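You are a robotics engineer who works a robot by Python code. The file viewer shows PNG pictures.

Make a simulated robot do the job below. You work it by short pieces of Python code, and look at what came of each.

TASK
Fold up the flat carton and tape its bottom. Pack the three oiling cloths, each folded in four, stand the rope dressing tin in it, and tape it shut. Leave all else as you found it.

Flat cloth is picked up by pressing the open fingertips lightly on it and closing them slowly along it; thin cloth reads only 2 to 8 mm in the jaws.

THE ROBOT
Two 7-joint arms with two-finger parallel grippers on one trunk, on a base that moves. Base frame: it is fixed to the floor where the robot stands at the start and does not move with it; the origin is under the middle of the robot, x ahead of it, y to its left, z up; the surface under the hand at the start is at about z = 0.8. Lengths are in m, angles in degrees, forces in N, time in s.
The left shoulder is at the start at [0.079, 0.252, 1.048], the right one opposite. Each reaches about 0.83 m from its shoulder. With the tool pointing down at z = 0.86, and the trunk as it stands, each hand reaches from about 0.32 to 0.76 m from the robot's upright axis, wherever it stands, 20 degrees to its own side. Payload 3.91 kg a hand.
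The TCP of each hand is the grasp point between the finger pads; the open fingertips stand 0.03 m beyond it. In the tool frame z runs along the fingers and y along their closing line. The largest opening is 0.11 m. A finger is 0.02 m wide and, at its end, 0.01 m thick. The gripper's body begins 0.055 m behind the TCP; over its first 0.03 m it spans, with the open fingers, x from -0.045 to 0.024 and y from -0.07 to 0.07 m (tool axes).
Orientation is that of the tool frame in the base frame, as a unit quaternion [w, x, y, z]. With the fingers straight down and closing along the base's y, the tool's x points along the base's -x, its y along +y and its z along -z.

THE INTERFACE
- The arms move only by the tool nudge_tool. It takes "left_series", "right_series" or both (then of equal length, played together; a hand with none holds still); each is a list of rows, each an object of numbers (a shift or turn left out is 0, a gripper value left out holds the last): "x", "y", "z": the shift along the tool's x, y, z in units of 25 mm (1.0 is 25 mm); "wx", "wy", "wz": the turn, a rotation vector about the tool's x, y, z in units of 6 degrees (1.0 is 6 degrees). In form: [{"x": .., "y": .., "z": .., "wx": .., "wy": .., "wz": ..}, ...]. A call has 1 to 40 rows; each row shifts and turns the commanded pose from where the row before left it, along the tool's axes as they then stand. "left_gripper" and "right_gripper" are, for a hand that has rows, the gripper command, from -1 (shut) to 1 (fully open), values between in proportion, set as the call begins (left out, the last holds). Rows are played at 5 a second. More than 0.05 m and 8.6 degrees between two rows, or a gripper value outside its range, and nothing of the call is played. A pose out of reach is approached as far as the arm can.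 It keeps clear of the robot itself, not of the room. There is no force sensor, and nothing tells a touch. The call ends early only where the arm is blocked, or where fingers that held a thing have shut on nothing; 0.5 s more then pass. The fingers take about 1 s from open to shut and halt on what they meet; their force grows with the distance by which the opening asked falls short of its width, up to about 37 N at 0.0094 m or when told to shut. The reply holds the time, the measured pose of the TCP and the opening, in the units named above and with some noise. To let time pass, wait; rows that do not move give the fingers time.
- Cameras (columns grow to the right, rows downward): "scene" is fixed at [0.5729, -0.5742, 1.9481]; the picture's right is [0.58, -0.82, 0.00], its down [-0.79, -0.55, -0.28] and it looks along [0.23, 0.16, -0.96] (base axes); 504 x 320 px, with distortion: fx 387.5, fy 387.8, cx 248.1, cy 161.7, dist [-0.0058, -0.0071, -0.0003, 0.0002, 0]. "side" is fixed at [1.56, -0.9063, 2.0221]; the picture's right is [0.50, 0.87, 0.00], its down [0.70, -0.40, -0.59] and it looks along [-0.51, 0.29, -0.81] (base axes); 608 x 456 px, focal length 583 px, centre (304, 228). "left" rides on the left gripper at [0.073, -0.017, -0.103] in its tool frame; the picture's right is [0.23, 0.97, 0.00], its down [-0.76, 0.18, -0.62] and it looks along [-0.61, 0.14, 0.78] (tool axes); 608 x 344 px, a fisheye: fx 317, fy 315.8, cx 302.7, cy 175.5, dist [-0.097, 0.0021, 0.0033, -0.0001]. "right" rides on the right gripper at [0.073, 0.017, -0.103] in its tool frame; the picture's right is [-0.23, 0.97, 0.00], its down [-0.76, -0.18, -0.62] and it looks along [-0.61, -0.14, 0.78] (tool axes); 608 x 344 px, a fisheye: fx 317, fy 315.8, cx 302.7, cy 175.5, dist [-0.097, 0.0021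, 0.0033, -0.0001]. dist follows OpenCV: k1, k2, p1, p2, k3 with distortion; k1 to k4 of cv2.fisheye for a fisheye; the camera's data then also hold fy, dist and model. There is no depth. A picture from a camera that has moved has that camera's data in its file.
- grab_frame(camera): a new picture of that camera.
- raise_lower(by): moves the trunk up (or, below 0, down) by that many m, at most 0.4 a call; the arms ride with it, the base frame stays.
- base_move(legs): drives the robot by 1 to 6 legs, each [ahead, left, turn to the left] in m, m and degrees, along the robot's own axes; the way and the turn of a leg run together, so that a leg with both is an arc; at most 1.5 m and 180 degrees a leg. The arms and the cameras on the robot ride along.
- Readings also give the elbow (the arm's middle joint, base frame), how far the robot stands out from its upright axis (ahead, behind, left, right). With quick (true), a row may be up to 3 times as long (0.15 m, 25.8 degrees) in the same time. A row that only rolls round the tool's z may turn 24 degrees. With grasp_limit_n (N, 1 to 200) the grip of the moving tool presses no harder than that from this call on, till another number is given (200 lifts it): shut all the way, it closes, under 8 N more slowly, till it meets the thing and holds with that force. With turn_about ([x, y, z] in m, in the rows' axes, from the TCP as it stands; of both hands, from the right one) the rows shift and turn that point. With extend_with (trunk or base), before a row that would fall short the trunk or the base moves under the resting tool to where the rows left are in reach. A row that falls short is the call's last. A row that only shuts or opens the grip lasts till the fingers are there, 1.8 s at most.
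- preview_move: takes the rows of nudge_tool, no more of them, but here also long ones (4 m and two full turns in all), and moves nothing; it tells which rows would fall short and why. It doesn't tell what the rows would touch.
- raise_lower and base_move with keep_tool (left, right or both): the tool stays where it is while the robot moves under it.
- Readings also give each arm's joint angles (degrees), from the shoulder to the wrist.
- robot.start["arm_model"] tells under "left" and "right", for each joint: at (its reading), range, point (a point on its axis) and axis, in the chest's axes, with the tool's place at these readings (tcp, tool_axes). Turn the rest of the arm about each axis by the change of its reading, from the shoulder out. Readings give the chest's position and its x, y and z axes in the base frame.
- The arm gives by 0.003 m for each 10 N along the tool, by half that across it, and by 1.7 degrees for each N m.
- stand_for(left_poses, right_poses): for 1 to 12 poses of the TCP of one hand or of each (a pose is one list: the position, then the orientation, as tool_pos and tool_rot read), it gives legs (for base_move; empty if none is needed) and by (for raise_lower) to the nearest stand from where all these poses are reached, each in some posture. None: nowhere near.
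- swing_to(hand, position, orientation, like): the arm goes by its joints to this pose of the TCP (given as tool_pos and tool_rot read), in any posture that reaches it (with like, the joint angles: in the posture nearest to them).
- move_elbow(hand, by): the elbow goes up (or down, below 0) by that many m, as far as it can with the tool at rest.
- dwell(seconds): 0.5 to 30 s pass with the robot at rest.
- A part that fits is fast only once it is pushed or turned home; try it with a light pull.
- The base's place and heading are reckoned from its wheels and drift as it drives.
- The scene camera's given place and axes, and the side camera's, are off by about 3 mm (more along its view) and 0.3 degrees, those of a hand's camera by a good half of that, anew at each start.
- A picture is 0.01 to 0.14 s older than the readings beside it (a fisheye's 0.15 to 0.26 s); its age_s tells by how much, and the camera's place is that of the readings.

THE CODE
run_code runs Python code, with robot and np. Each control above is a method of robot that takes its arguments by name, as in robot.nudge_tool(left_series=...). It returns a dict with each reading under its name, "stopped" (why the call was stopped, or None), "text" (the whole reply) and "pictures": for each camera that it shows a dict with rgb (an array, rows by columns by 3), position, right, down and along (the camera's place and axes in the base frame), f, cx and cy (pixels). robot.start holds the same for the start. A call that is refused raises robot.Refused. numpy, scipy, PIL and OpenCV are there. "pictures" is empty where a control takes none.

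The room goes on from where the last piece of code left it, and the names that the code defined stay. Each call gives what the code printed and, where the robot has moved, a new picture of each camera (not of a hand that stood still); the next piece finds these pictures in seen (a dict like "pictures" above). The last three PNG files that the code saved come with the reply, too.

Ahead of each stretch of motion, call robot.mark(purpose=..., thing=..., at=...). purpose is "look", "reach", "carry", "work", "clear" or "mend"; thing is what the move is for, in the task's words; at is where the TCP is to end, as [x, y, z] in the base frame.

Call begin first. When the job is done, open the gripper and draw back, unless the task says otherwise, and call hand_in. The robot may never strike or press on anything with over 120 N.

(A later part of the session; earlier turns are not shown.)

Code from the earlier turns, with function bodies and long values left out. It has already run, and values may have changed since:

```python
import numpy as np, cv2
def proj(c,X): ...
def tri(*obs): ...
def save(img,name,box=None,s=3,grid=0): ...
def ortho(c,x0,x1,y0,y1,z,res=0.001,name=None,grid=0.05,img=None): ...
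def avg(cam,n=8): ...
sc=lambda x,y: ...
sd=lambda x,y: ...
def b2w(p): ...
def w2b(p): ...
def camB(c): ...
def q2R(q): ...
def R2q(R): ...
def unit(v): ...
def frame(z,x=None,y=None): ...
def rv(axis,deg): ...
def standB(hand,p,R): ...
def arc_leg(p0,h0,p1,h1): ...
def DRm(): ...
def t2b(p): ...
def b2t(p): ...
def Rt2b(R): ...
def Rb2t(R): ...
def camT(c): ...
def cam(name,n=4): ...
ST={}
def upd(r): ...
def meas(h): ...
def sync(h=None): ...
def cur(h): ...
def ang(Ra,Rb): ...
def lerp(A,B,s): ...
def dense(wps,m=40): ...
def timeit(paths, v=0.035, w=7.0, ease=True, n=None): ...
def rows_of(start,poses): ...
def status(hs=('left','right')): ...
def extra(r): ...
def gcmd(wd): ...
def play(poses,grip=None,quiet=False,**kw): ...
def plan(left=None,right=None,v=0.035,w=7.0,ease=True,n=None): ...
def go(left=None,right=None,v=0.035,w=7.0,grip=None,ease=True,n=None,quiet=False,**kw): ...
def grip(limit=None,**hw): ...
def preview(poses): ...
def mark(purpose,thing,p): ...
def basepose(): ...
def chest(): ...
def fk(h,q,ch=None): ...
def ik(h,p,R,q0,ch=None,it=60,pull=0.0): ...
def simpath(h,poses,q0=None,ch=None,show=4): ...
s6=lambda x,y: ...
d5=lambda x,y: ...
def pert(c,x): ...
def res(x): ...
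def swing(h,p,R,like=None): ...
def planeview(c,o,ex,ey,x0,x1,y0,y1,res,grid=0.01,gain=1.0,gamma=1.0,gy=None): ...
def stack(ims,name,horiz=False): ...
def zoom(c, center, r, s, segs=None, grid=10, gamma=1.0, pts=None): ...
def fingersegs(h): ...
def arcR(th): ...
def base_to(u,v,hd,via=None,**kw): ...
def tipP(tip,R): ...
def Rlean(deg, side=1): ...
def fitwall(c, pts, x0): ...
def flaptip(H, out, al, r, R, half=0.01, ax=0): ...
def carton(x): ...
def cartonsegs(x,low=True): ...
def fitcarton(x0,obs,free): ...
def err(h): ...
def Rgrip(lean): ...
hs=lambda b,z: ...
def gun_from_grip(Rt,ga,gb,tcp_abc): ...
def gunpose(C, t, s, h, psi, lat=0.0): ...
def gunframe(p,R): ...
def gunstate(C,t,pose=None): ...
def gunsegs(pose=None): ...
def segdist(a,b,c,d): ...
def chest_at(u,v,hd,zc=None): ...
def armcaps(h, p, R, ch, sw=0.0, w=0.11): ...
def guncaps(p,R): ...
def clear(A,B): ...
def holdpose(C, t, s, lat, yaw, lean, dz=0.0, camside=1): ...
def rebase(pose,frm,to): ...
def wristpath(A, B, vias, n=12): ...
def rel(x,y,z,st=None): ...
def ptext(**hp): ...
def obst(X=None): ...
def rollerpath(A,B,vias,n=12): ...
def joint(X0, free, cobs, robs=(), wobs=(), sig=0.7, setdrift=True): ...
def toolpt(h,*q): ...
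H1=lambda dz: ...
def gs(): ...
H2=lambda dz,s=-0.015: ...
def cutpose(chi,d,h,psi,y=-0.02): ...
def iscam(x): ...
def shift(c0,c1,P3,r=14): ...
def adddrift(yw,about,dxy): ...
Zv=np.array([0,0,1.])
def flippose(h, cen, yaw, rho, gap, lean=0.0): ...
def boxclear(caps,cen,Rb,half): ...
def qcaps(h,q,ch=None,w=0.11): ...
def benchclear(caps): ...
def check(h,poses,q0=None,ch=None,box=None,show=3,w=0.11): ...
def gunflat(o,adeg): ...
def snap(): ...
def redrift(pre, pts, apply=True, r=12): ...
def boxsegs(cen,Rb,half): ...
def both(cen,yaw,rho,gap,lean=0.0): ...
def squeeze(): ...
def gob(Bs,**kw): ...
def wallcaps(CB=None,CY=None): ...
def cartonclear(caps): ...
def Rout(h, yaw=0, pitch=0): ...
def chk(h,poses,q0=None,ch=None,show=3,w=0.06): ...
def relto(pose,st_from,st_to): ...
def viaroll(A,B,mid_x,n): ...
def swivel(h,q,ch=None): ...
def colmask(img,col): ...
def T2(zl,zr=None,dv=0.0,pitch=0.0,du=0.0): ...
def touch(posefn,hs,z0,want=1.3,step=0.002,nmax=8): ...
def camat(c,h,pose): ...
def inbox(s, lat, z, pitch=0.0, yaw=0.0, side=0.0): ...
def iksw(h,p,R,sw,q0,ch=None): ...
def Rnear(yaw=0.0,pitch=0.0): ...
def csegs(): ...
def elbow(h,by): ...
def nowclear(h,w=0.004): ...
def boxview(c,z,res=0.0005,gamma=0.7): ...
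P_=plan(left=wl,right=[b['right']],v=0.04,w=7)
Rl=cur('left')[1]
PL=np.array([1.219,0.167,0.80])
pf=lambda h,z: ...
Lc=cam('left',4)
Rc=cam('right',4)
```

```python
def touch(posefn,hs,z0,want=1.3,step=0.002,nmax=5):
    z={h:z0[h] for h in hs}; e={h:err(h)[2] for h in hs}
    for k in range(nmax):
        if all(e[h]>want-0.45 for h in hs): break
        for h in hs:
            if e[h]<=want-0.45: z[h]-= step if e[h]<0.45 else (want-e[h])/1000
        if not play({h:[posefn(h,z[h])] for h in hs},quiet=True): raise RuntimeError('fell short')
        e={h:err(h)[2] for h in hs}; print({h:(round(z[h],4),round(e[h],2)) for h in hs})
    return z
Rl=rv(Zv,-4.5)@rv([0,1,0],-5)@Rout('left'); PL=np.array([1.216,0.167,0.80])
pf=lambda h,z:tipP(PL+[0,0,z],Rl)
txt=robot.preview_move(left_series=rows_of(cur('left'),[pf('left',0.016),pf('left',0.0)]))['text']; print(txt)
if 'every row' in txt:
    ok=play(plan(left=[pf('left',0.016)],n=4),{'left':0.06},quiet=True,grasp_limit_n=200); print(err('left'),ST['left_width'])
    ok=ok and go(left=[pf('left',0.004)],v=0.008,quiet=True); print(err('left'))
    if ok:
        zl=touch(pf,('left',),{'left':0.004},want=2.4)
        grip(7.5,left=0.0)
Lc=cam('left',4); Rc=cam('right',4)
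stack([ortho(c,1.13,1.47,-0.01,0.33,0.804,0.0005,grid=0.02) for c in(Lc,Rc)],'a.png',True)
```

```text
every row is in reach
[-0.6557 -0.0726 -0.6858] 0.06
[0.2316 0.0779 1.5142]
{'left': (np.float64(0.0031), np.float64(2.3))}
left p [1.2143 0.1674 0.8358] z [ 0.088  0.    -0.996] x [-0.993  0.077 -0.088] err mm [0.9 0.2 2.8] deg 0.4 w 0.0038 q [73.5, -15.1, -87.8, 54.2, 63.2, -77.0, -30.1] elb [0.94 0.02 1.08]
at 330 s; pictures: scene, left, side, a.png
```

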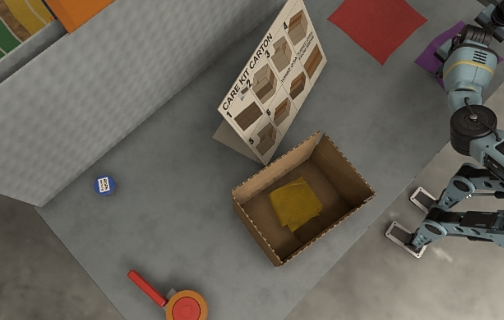

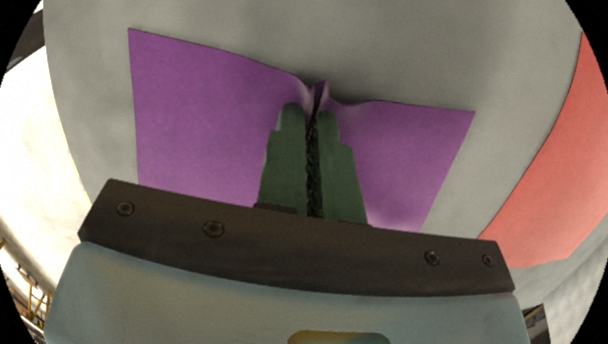

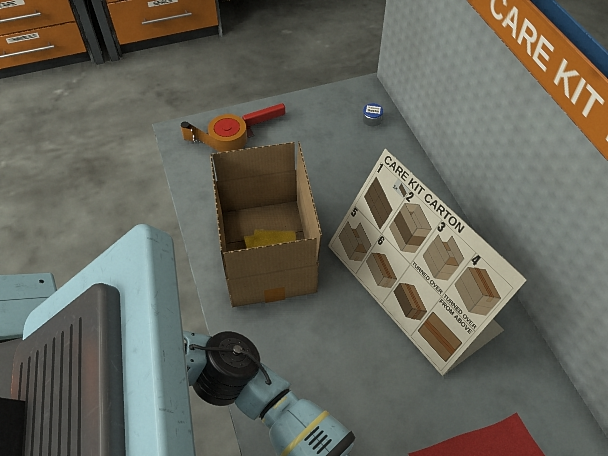

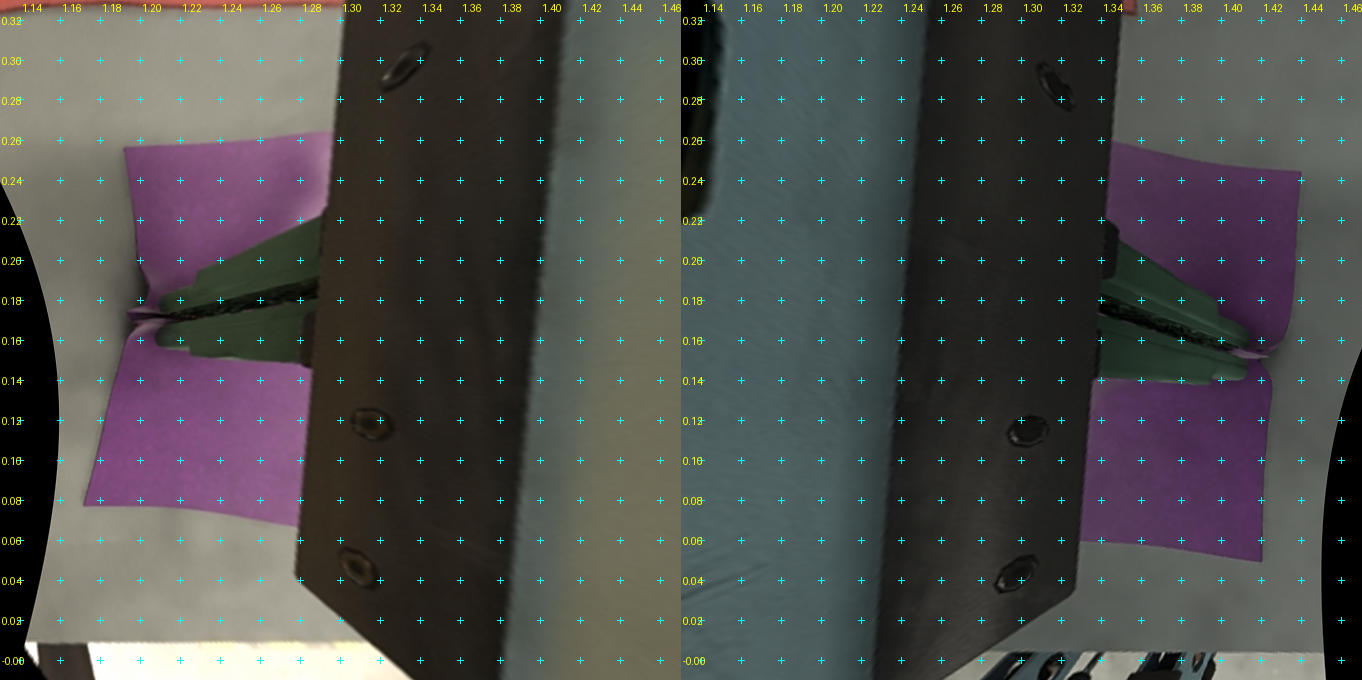

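```python
def upby(pose,dz,du=0,dv=0): return (pose[0]+[du,dv,dz],pose[1])
cl,cr=cur('left'),cur('right')
PL=np.array([0.915,0.162,0.80]); PR=np.array([1.109,0.162,0.80])
mark('work','oiling cloth (purple)',T2(0.016,dv=0.05,pitch=-20)['left'][0])
b=T2(0.125,dv=-0.09)
P_=plan(left=[upby(cl,0.04,-0.008),upby(cl,0.105,-0.04,-0.01),b['left']],right=[upby(cr,0.04,-0.006),upby(cr,0.105,-0.036,-0.01),b['right']],v=0.025); preview(P_)
play(P_)
Lc=cam('left',4); Rc=cam('right',4); D=cam('side',4)
stack([zoom(Lc,(300,80),(80,80),5,None,20,0.7),zoom(Rc,(300,80),(80,80),5,None,20,0.6)],'a.png',True)
```

```text
every row is in reach
left p [0.9156 0.0708 0.9558] z [-0.     0.002 -1.   ] x [-1.  0.  0.] err mm [ 0.6 -1.2  0.8] deg 0.1 w 0.0034 q [78.2, 41.0, -79.8, 123.2, 71.0, -94.7, -16.2] elb [ 0.63 -0.04  1.13]
right p [1.1091 0.0718 0.9556] z [ 0.002 -0.002 -1.   ] x [ 1.    -0.     0.002] err mm [ 0.1 -0.2  0.6] deg 0.2 w 0.003 q [85.3, 22.2, -89.0, 116.7, 73.1, -92.3, 10.1] elb [1.42 0.1  1.14]
at 334 s; pictures: scene, right, left, side, a.png
```

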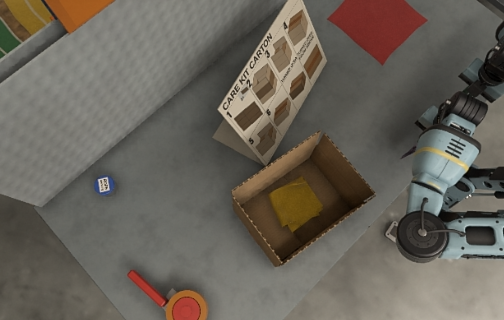

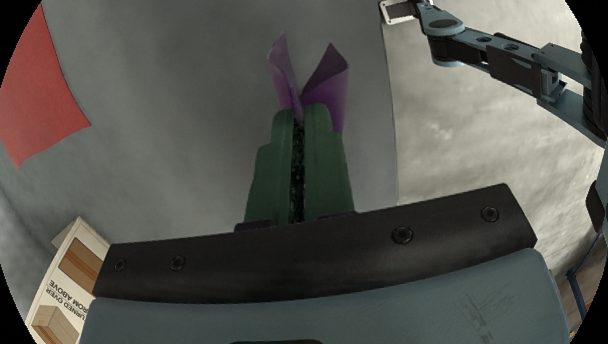

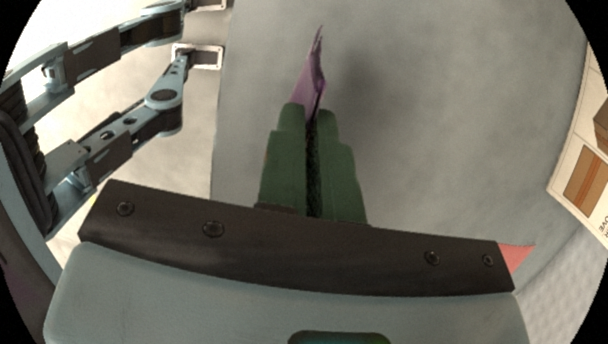

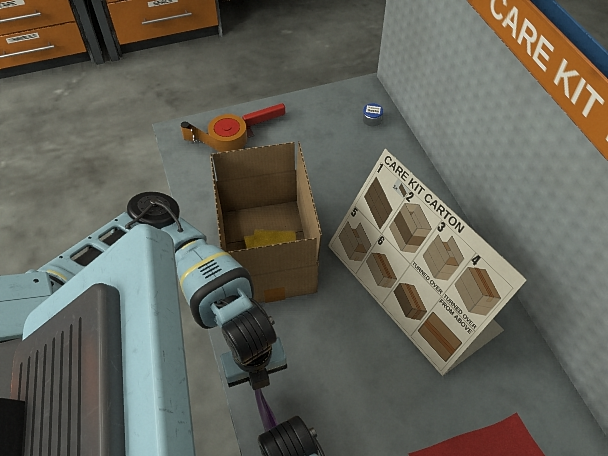

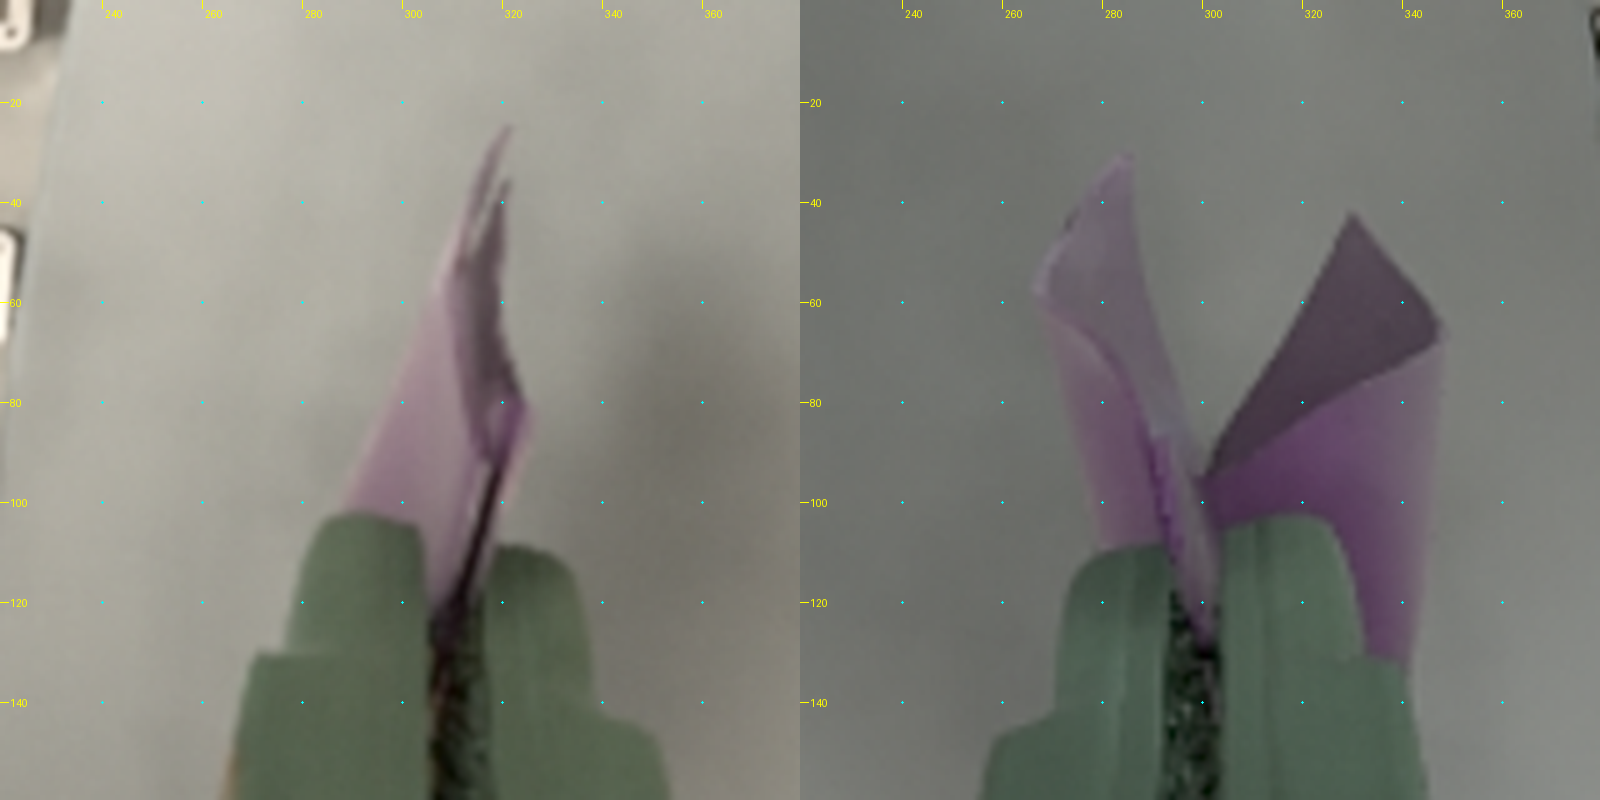

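```python
lay=[T2(0.103,dv=-0.08,pitch=-1),T2(0.078,dv=-0.04,pitch=-6),T2(0.048,dv=0.0,pitch=-12),T2(0.028,dv=0.033,pitch=-17),T2(0.018,dv=0.05,pitch=-20)]
gob(lay,v=0.014,w=5)
D=cam('side',4); Lc=cam('left',4); Rc=cam('right',4)
stack([ortho(c,0.85,1.19,0.03,0.28,0.805,0.0005,grid=0.02) for c in(Lc,Rc)],'a.png',True)
```

```text
left p [0.9159 0.2209 0.847 ] z [ 0.002 -0.34  -0.94 ] x [-1.    -0.003 -0.   ] err mm [ 0.9 -1.4  0.8] deg 0.2 w 0.0034 q [77.6, 13.6, -81.1, 53.9, 79.8, -94.3, -56.0] elb [0.77 0.02 1.1 ]
right p [1.1091 0.2217 0.8469] z [-0.002 -0.342 -0.94 ] x [ 1.     0.003 -0.003] err mm [ 0.1 -0.6  0.7] deg 0.2 w 0.003 q [78.9, 7.8, -86.0, 54.4, 86.3, -88.8, -38.0] elb [1.33 0.09 1.11]
at 338 s; pictures: scene, right, left, side, a.png
```

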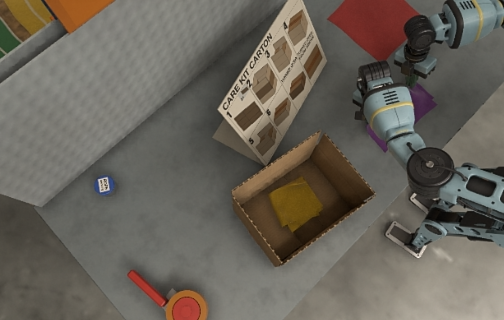

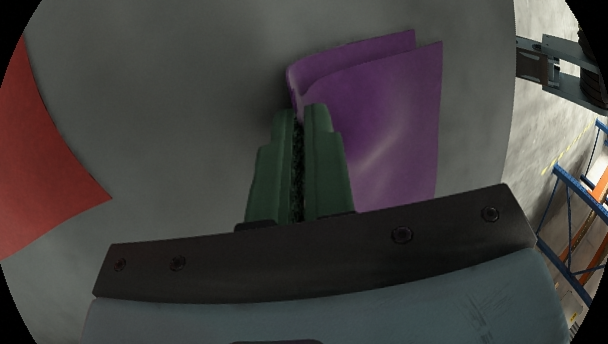

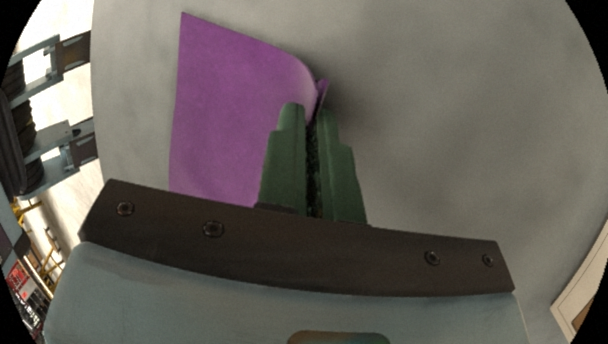

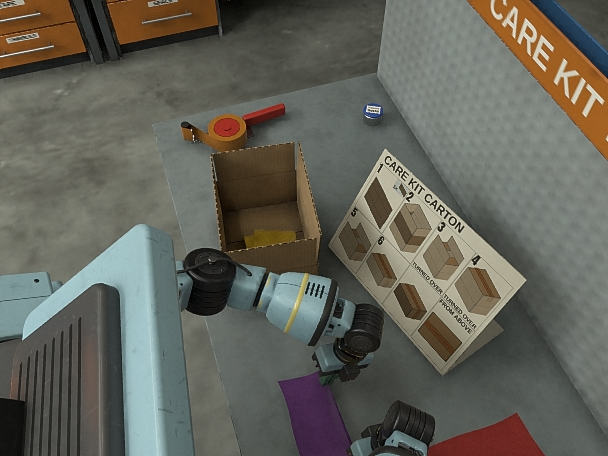

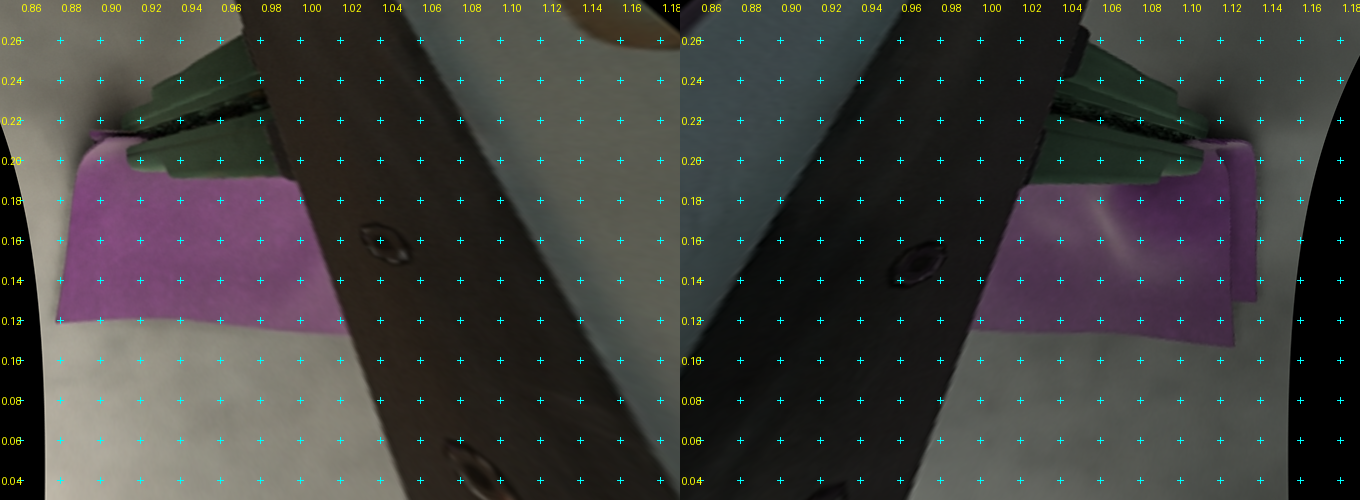

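```python
mark('clear','oiling cloth (purple)',T2(0.07,dv=0.06)['left'][0])
b=lay[-1]
play({h:[b[h]]*2 for h in b},{'left':0.028,'right':0.028},quiet=True,grasp_limit_n=200)
b1=T2(0.05,dv=0.066,pitch=-18); gob([b1],v=0.02,quiet=True)
PM=np.array([1.006,0.172,0.80])
mark('reach','oiling cloth (purple)',PM+[0,0,0.035])
P_=plan(left=[tipP(np.array([0.93,0.215,0.875]),rv([1,0,0],-9)@Rnear(-68)),tipP(PM+[-0.03,0.02,0.075],Rnear(-25)),tipP(PM+[0,0,0.05],Rnear(0))],
        right=[tipP(np.array([1.20,0.225,0.895]),Rout('right',0,-8)),tipP(np.array([1.30,0.24,0.915]),Rout('right')),tipP(np.array([1.33,0.25,0.92]),Rout('right'))],w=8)
preview(P_); play(P_,{'left':0.06,'right':0.06})
Lc=cam('left',4); Rc=cam('right',4); D=cam('side',4)
stack([ortho(Lc,0.85,1.19,0.05,0.30,0.806,0.0005,grid=0.02),ortho(Rc,0.85,1.19,0.05,0.30,0.806,0.0005,grid=0.02)],'a.png',True)
```

```text
every row is in reach
left p [1.0063 0.172  0.8804] z [-0.006 -0.    -1.   ] x [ 0.005 -1.     0.   ] err mm [ 0.3 -0.   0.4] deg 0.4 w 0.0597 q [71.4, 17.5, -76.7, 89.6, 59.8, -92.6, 62.1] elb [0.75 0.   1.07]
right p [1.3305 0.2505 0.9502] z [-0.004  0.002 -1.   ] x [ 1.    -0.    -0.004] err mm [0.5 0.5 0.2] deg 0.3 w 0.06 q [86.9, 48.8, -84.1, 95.4, 78.9, -84.6, -37.5] elb [1.56 0.04 1.17]
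at 343 s; pictures: scene, right, left, side, a.png
```

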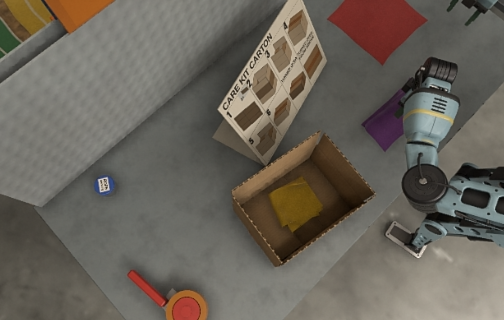

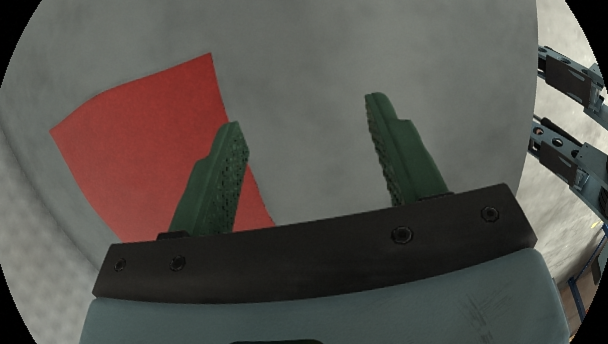

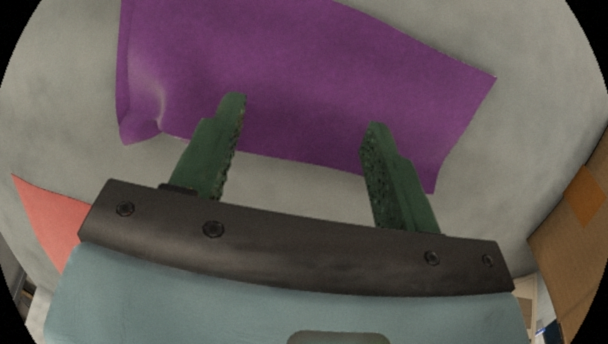

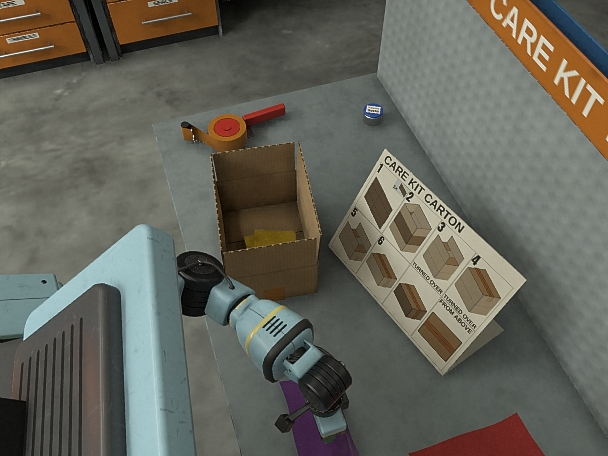

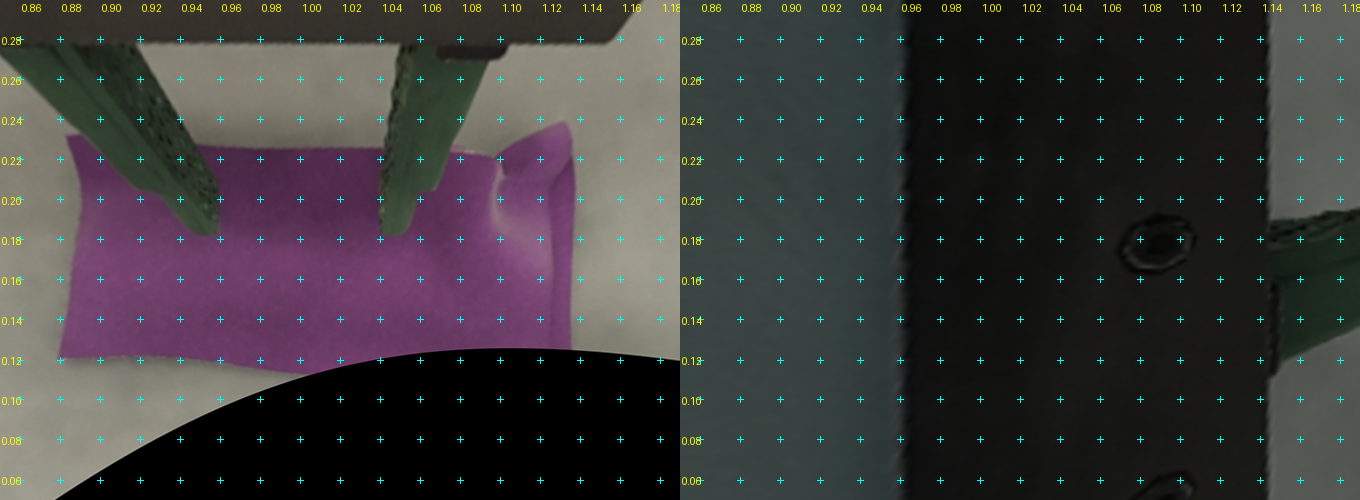

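```python
S=cam('scene',8); D=cam('side',6)
stack([zoom(S,[0.92,0.18,0.81],35,10,None,10,0.6),zoom(D,[0.92,0.18,0.81],45,8,None,10,0.6)],'a.png',True)
stack([zoom(Lc,(304,110),(220,110),3,None,20,0.7)],'b.png')
print(tri((Lc,(433,194)),(S,proj(S,[0.885,0.228,0.812])[0])))
```

```text
(array([0.886 , 0.2285, 0.8107]), np.float64(0.0003590616306131185))
at 343 s; pictures: a.png, b.png
```

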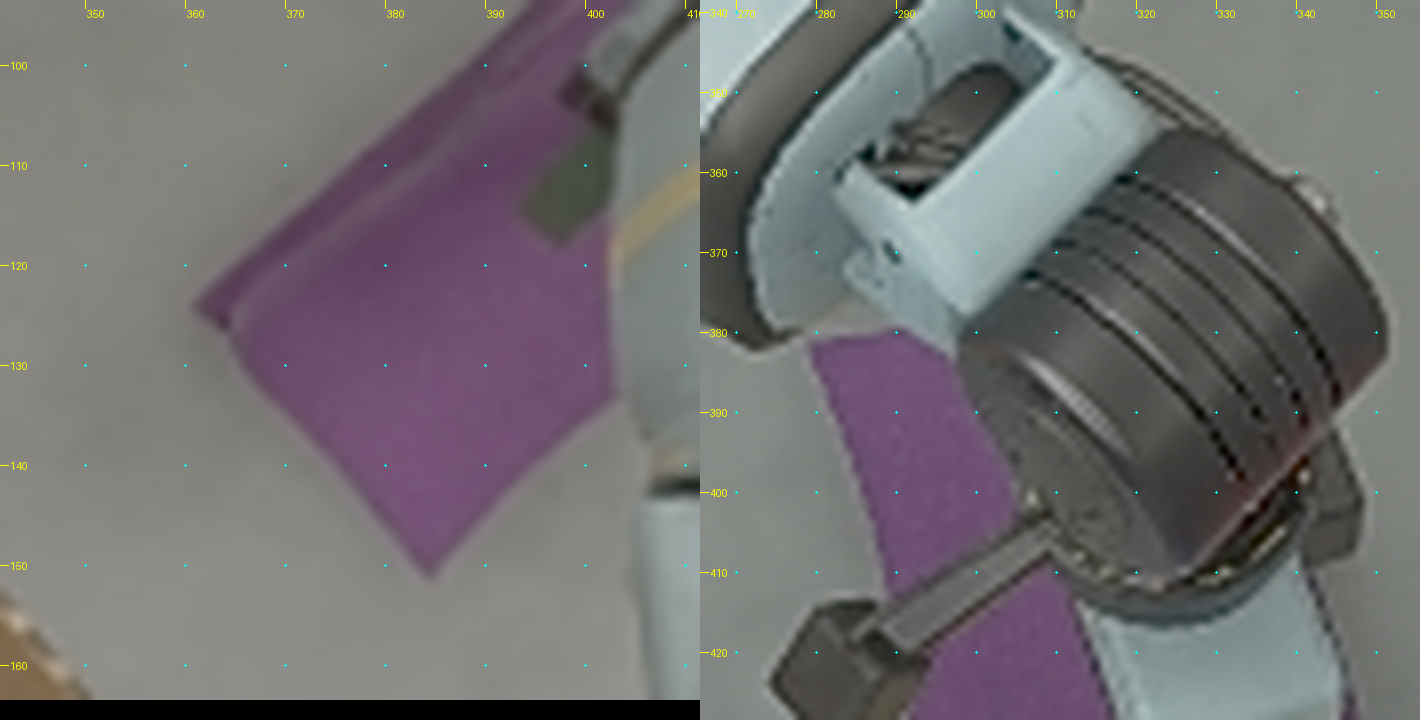

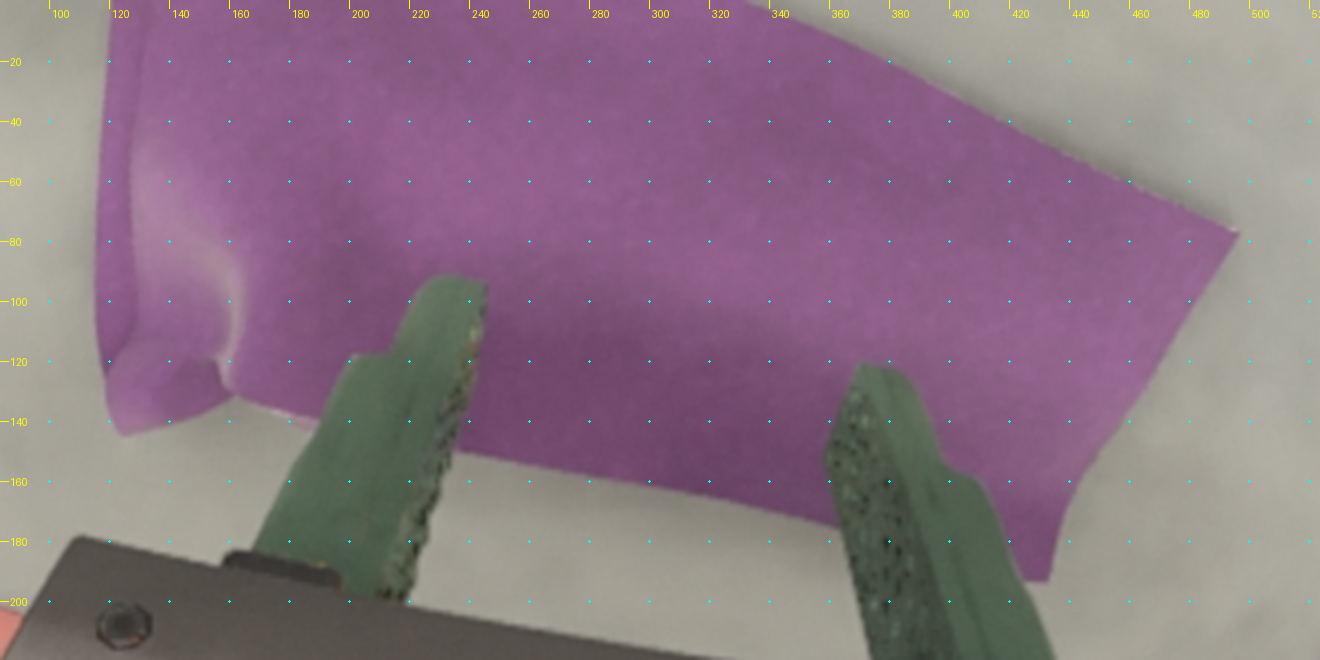

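```python
print(tri((Lc,(433,194)),(S,(360.8,124))), tri((Lc,(496.5,77)),(S,(384.5,151.5))), tri((Lc,(442,160)),(S,(364.5,127.5))))
```

```text
(array([0.8913, 0.2276, 0.8165]), np.float64(0.0028957162580671163)) (array([0.8814, 0.1199, 0.8085]), np.float64(0.00034714216595211803)) (array([0.8937, 0.2074, 0.8063]), np.float64(0.008202918074404921))
at 343 s; pictures: none, as the robot has not moved
```

```python
PM=np.array([1.008,0.175,0.80])
pf=lambda h,z:tipP(PM+[0,0,z],Rnear(0))
go(left=[pf('left',0.0035)],v=0.02,quiet=True); print(err('left'))
zc=touch(pf,('left',),{'left':0.0035},want=2.1)
mark('work','oiling cloth (purple)',cur('left')[0])
grip(7.5,left=0.0)
Lc=cam('left',4); S=cam('scene',4)
stack([zoom(Lc,(300,110),(200,110),3,None,20,0.7),zoom(S,PM,55,6)],'a.png',True)
```

```text
[0.5307 0.102  1.4   ]
{'left': (np.float64(0.0028), np.float64(2.0))}
left p [1.0084 0.1751 0.8351] z [-0.003  0.005 -1.   ] x [-0.001 -1.    -0.005] err mm [0.4 0.1 2.3] deg 0.4 w 0.0061 q [68.8, 16.0, -79.5, 83.8, 57.2, -86.7, 59.6] elb [ 0.76 -0.    1.06]
at 349 s; pictures: scene, left, side, a.png
```

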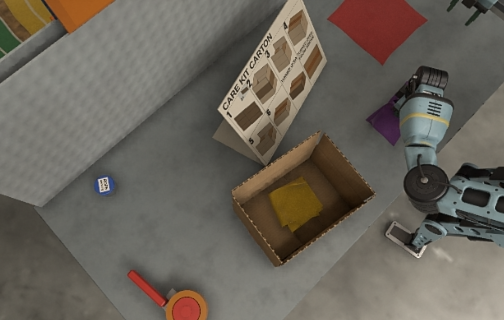

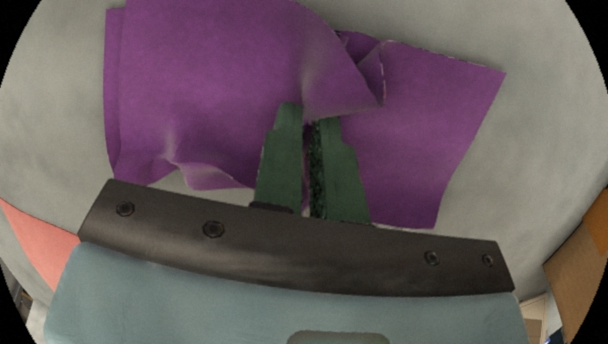

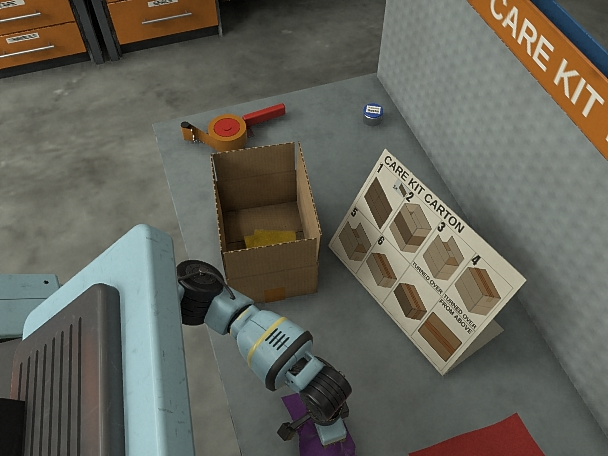

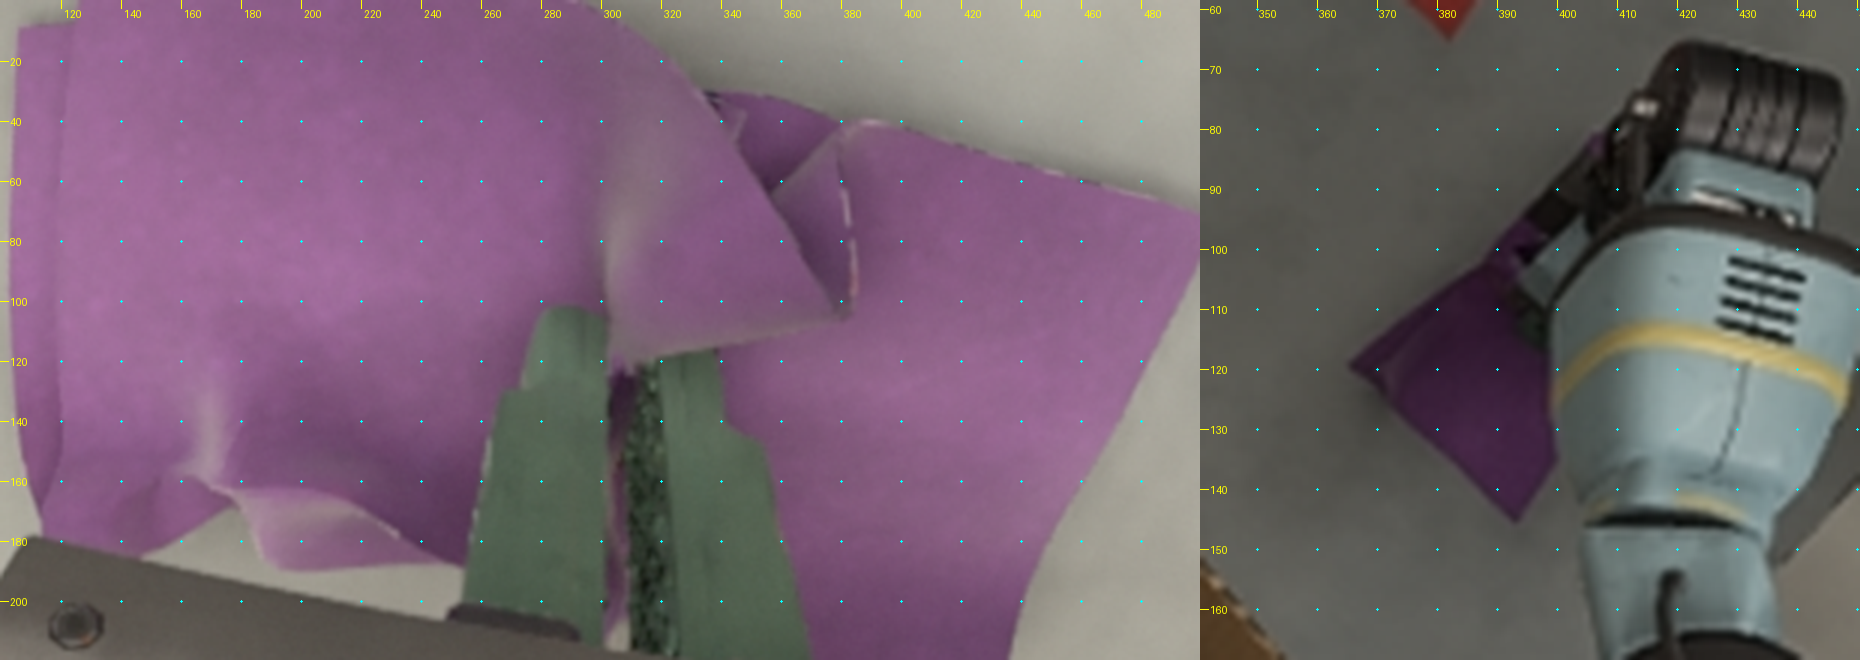

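```python
mark('carry','oiling cloth (purple)',inbox(0.0,0.012,0.065,-8)[0])
go(left=[pf('left',0.06),tipP(PM+[-0.02,0,0.16],Rnear(-3))],v=0.02)
Lc=cam('left',4); S=cam('scene',4); D=cam('side',4)
stack([zoom(Lc,(300,110),(200,110),3,None,20,0.7),zoom(S,PM+[-0.02,0,0.1],45,7,None,10,0.6)],'a.png',True)
stack([zoom(D,PM+[-0.02,0,0.1],55,7,None,10,0.6)],'b.png',True)
```

```text
left p [0.9882 0.1744 0.9906] z [-0.001  0.001 -1.   ] x [-0.047 -0.999 -0.001] err mm [ 0.2 -0.6  0.6] deg 0.3 w 0.0034 q [80.0, 20.7, -70.6, 97.4, 69.6, -102.9, 62.0] elb [0.73 0.02 1.12]
at 352 s; pictures: scene, left, side, a.png, b.png
```

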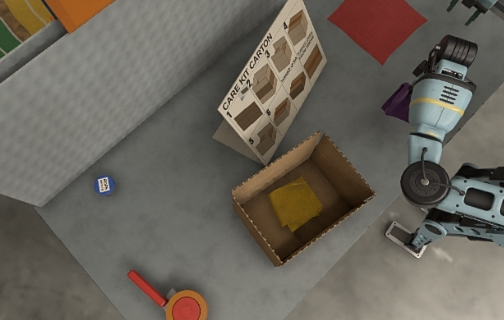

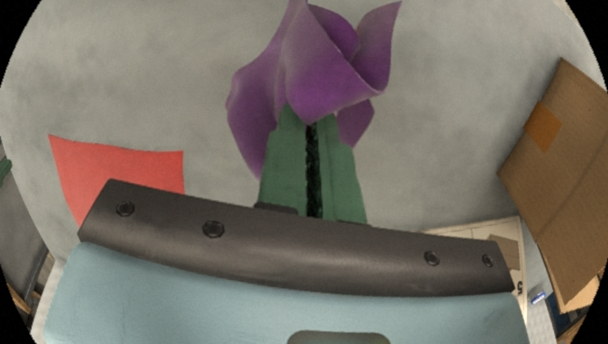

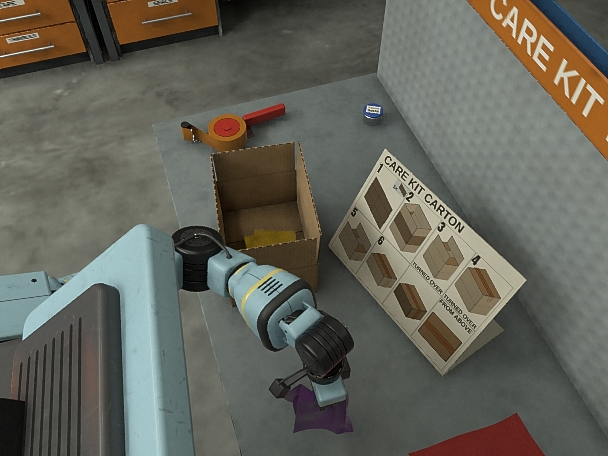

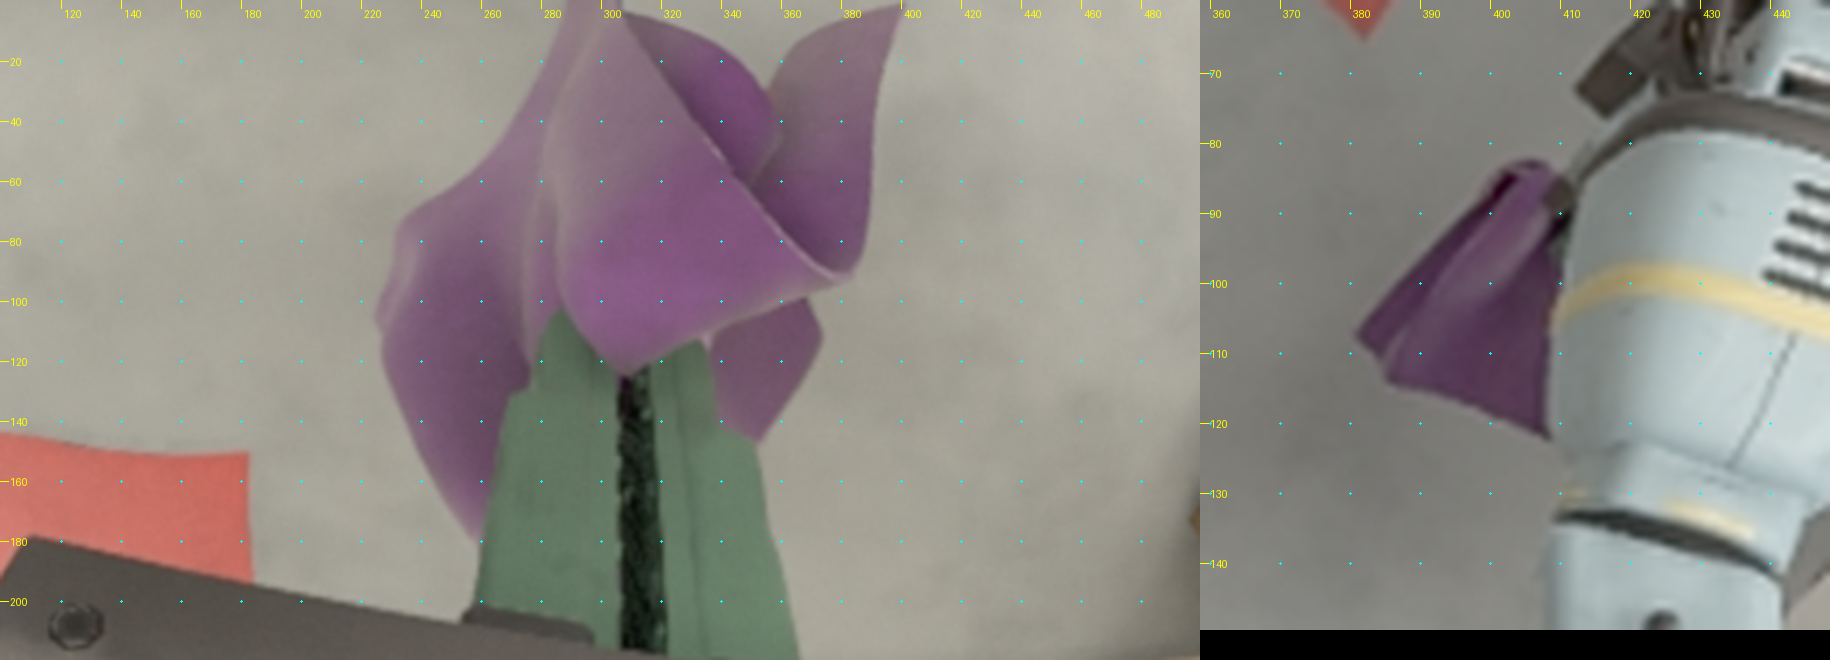

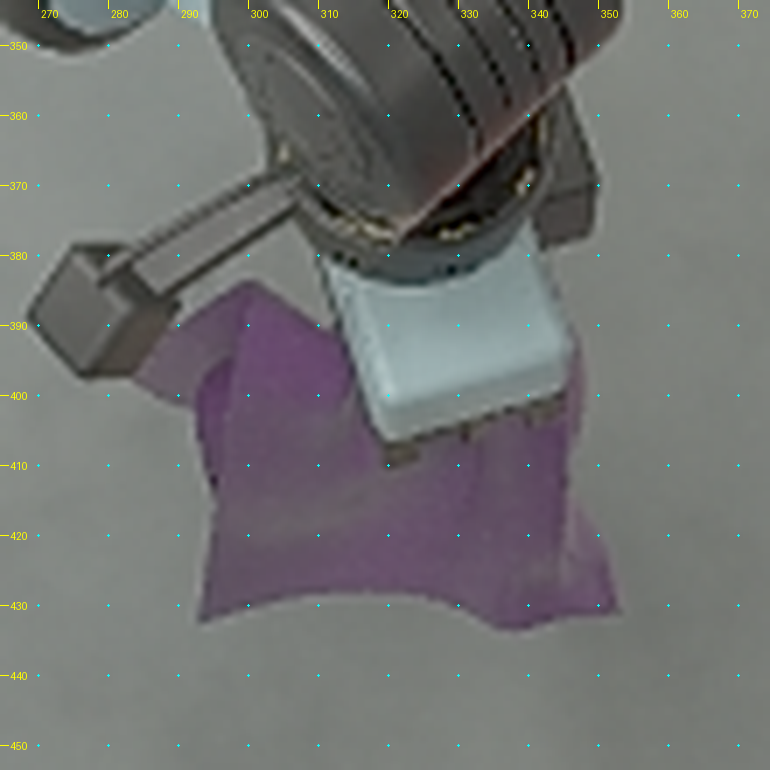

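```python
tip=toolpt('left',0,0,0.03); print(tip)
for a,b in(((382,92),(300,384)),((400,2),(283,397)),((400,2),(279,395)),((226,105),(353,431)),((233,73),(337,433)),((300,0),(293,432)),((358,35),(292,399))):
    X3,r=tri((Lc,a),(D,b)); print(a,b,(X3-tip).round(3),round(r,4))
for a,b in(((374,111),(381,107)),((374,111),(385,114)),((365,98),(385,114)),((400,2),(408.5,122))):
    X3,r=tri((Lc,a),(S,b)); print(a,b,(X3-tip).round(3),round(r,4))
```

```text
[0.9881 0.1744 0.9606]
(382, 92) (300, 384) [-0.013 -0.039  0.036] 0.0054
(400, 2) (283, 397) [-0.077 -0.062 -0.173] 0.0079
(400, 2) (279, 395) [-0.1   -0.063 -0.231] 0.0032
(226, 105) (353, 431) [ 0.061  0.05  -0.111] 0.0038
(233, 73) (337, 433) [ 0.056  0.017 -0.108] 0.0033
(300, 0) (293, 432) [ 0.012 -0.054 -0.158] 0.0095
(358, 35) (292, 399) [-0.019 -0.048 -0.046] 0.0078
(374, 111) (381, 107) [-0.053  0.033 -0.074] 0.0134
(374, 111) (385, 114) [-0.056  0.021 -0.074] 0.0017
(365, 98) (385, 114) [-0.049  0.019 -0.087] 0.0039
(400, 2) (408.5, 122) [-0.042 -0.056 -0.045] 0.0135
at 352 s; pictures: none, as the robot has not moved
```

```python
wl=[tipP(np.array([0.90,0.17,1.10]),rv([1,0,0],8)@Rnear(-5)),inbox(0.21,0.012,0.385,-3,0,-15),inbox(0.085,0.012,0.38,-12,0,-15),inbox(0.085,0.012,0.27,-22,0,-3)]
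P_=plan(left=wl,v=0.033,w=5); preview(P_); play(P_)
elbow('left',0.13)
lp=[inbox(0.10,0.013,0.20,-27,0,0),inbox(0.105,0.014,0.155,-28,0,2)]
go(left=lp,v=0.025); nowclear('left')
q=np.array(ST['left_joint angles'])
for a in((0.075,0.014,0.12,-24,0,2),(0.04,0.014,0.093,-18,0,3),(0.005,0.014,0.07,-12,0,3),(-0.005,0.014,0.06,-10,0,3)):
    q,e,s_=iksw('left',*inbox(*a),22,q); cp=qcaps('left',q,None,0.004); print(a,q.round(0),round(e,2),[float(round(x,3)) for x in np.array([boxclear(cp,*b) for b in wallcaps()]).min(0)[1:6]])
```

```text
every row is in reach
left p [0.6289 0.1877 1.0986] z [ 0.375 -0.008 -0.927] x [-0.155 -0.986 -0.054] err mm [ 1.4 -1.3  0.8] deg 0.2 w 0.0034 q [89.8, 60.1, -63.2, 74.7, 101.8, -100.6, 0.9] elb [ 0.56 -0.11  1.21]
elbow [ 0.572 -0.112  1.338] sw 28 [137.8, 54.4, -141.0, 74.8, 137.8, -76.5, -12.7]
left p [0.6459 0.1894 0.9828] z [ 0.459 -0.097 -0.883] x [-0.154 -0.988  0.028] err mm [ 0.8 -1.3  1.3] deg 0.4 w 0.0034 q [110.5, 54.7, -120.4, 67.6, 132.4, -76.0, -13.9] elb [ 0.57 -0.08  1.25]
sw 23 clear [0.127, 0.08, 0.08, 0.021, 0.045]
(0.075, 0.014, 0.12, -24, 0, 2) [ 103.   53. -115.   60.  127.  -76.  -17.] 0.0 [0.1, 0.052, 0.055, 0.023, 0.026]
(0.04, 0.014, 0.093, -18, 0, 3) [  99.   51. -112.   53.  121.  -76.  -19.] 0.0 [0.08, 0.035, 0.039, 0.025, 0.024]
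(0.005, 0.014, 0.07, -12, 0, 3) [  95.   48. -109.   46.  115.  -75.  -22.] 0.0 [0.063, 0.019, 0.029, 0.026, 0.024]
(-0.005, 0.014, 0.06, -10, 0, 3) [  93.   47. -109.   44.  113.  -74.  -23.] 0.0 [0.055, 0.012, 0.024, 0.022, 0.024]
at 362 s; pictures: scene, left, side
```

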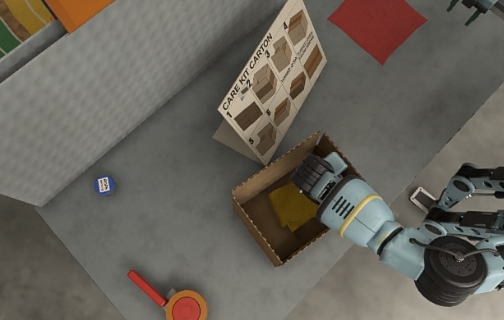

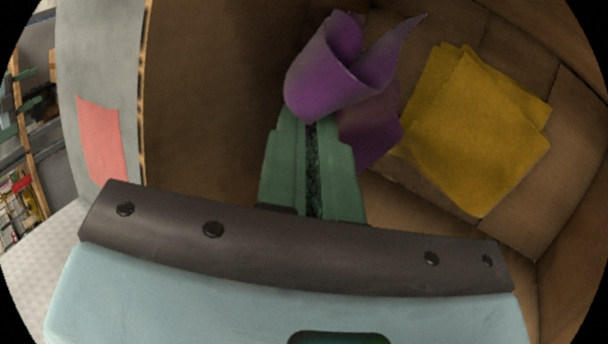

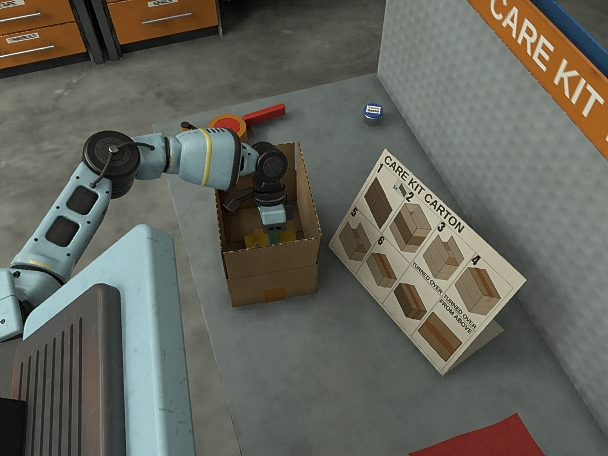

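```python
go(left=[inbox(0.095,0.014,0.137,-27,0,2),inbox(0.065,0.014,0.118,-23,0,2),inbox(0.03,0.014,0.098,-17,0,3)],v=0.014); nowclear('left')
Lc=cam('left',4); stack([zoom(Lc,(304,110),(240,110),3,None,20,0.6)],'a.png')
```

```text
left p [0.5773 0.2001 0.9278] z [ 0.279 -0.096 -0.955] x [-0.152 -0.987  0.055] err mm [ 0.9 -1.9  1.2] deg 0.2 w 0.0034 q [103.2, 49.8, -120.7, 52.8, 125.6, -74.7, -21.0] elb [ 0.59 -0.06  1.22]
sw 28 clear [0.091, 0.045, 0.045, 0.027, 0.023]
at 364 s; pictures: scene, left, side, a.png
```

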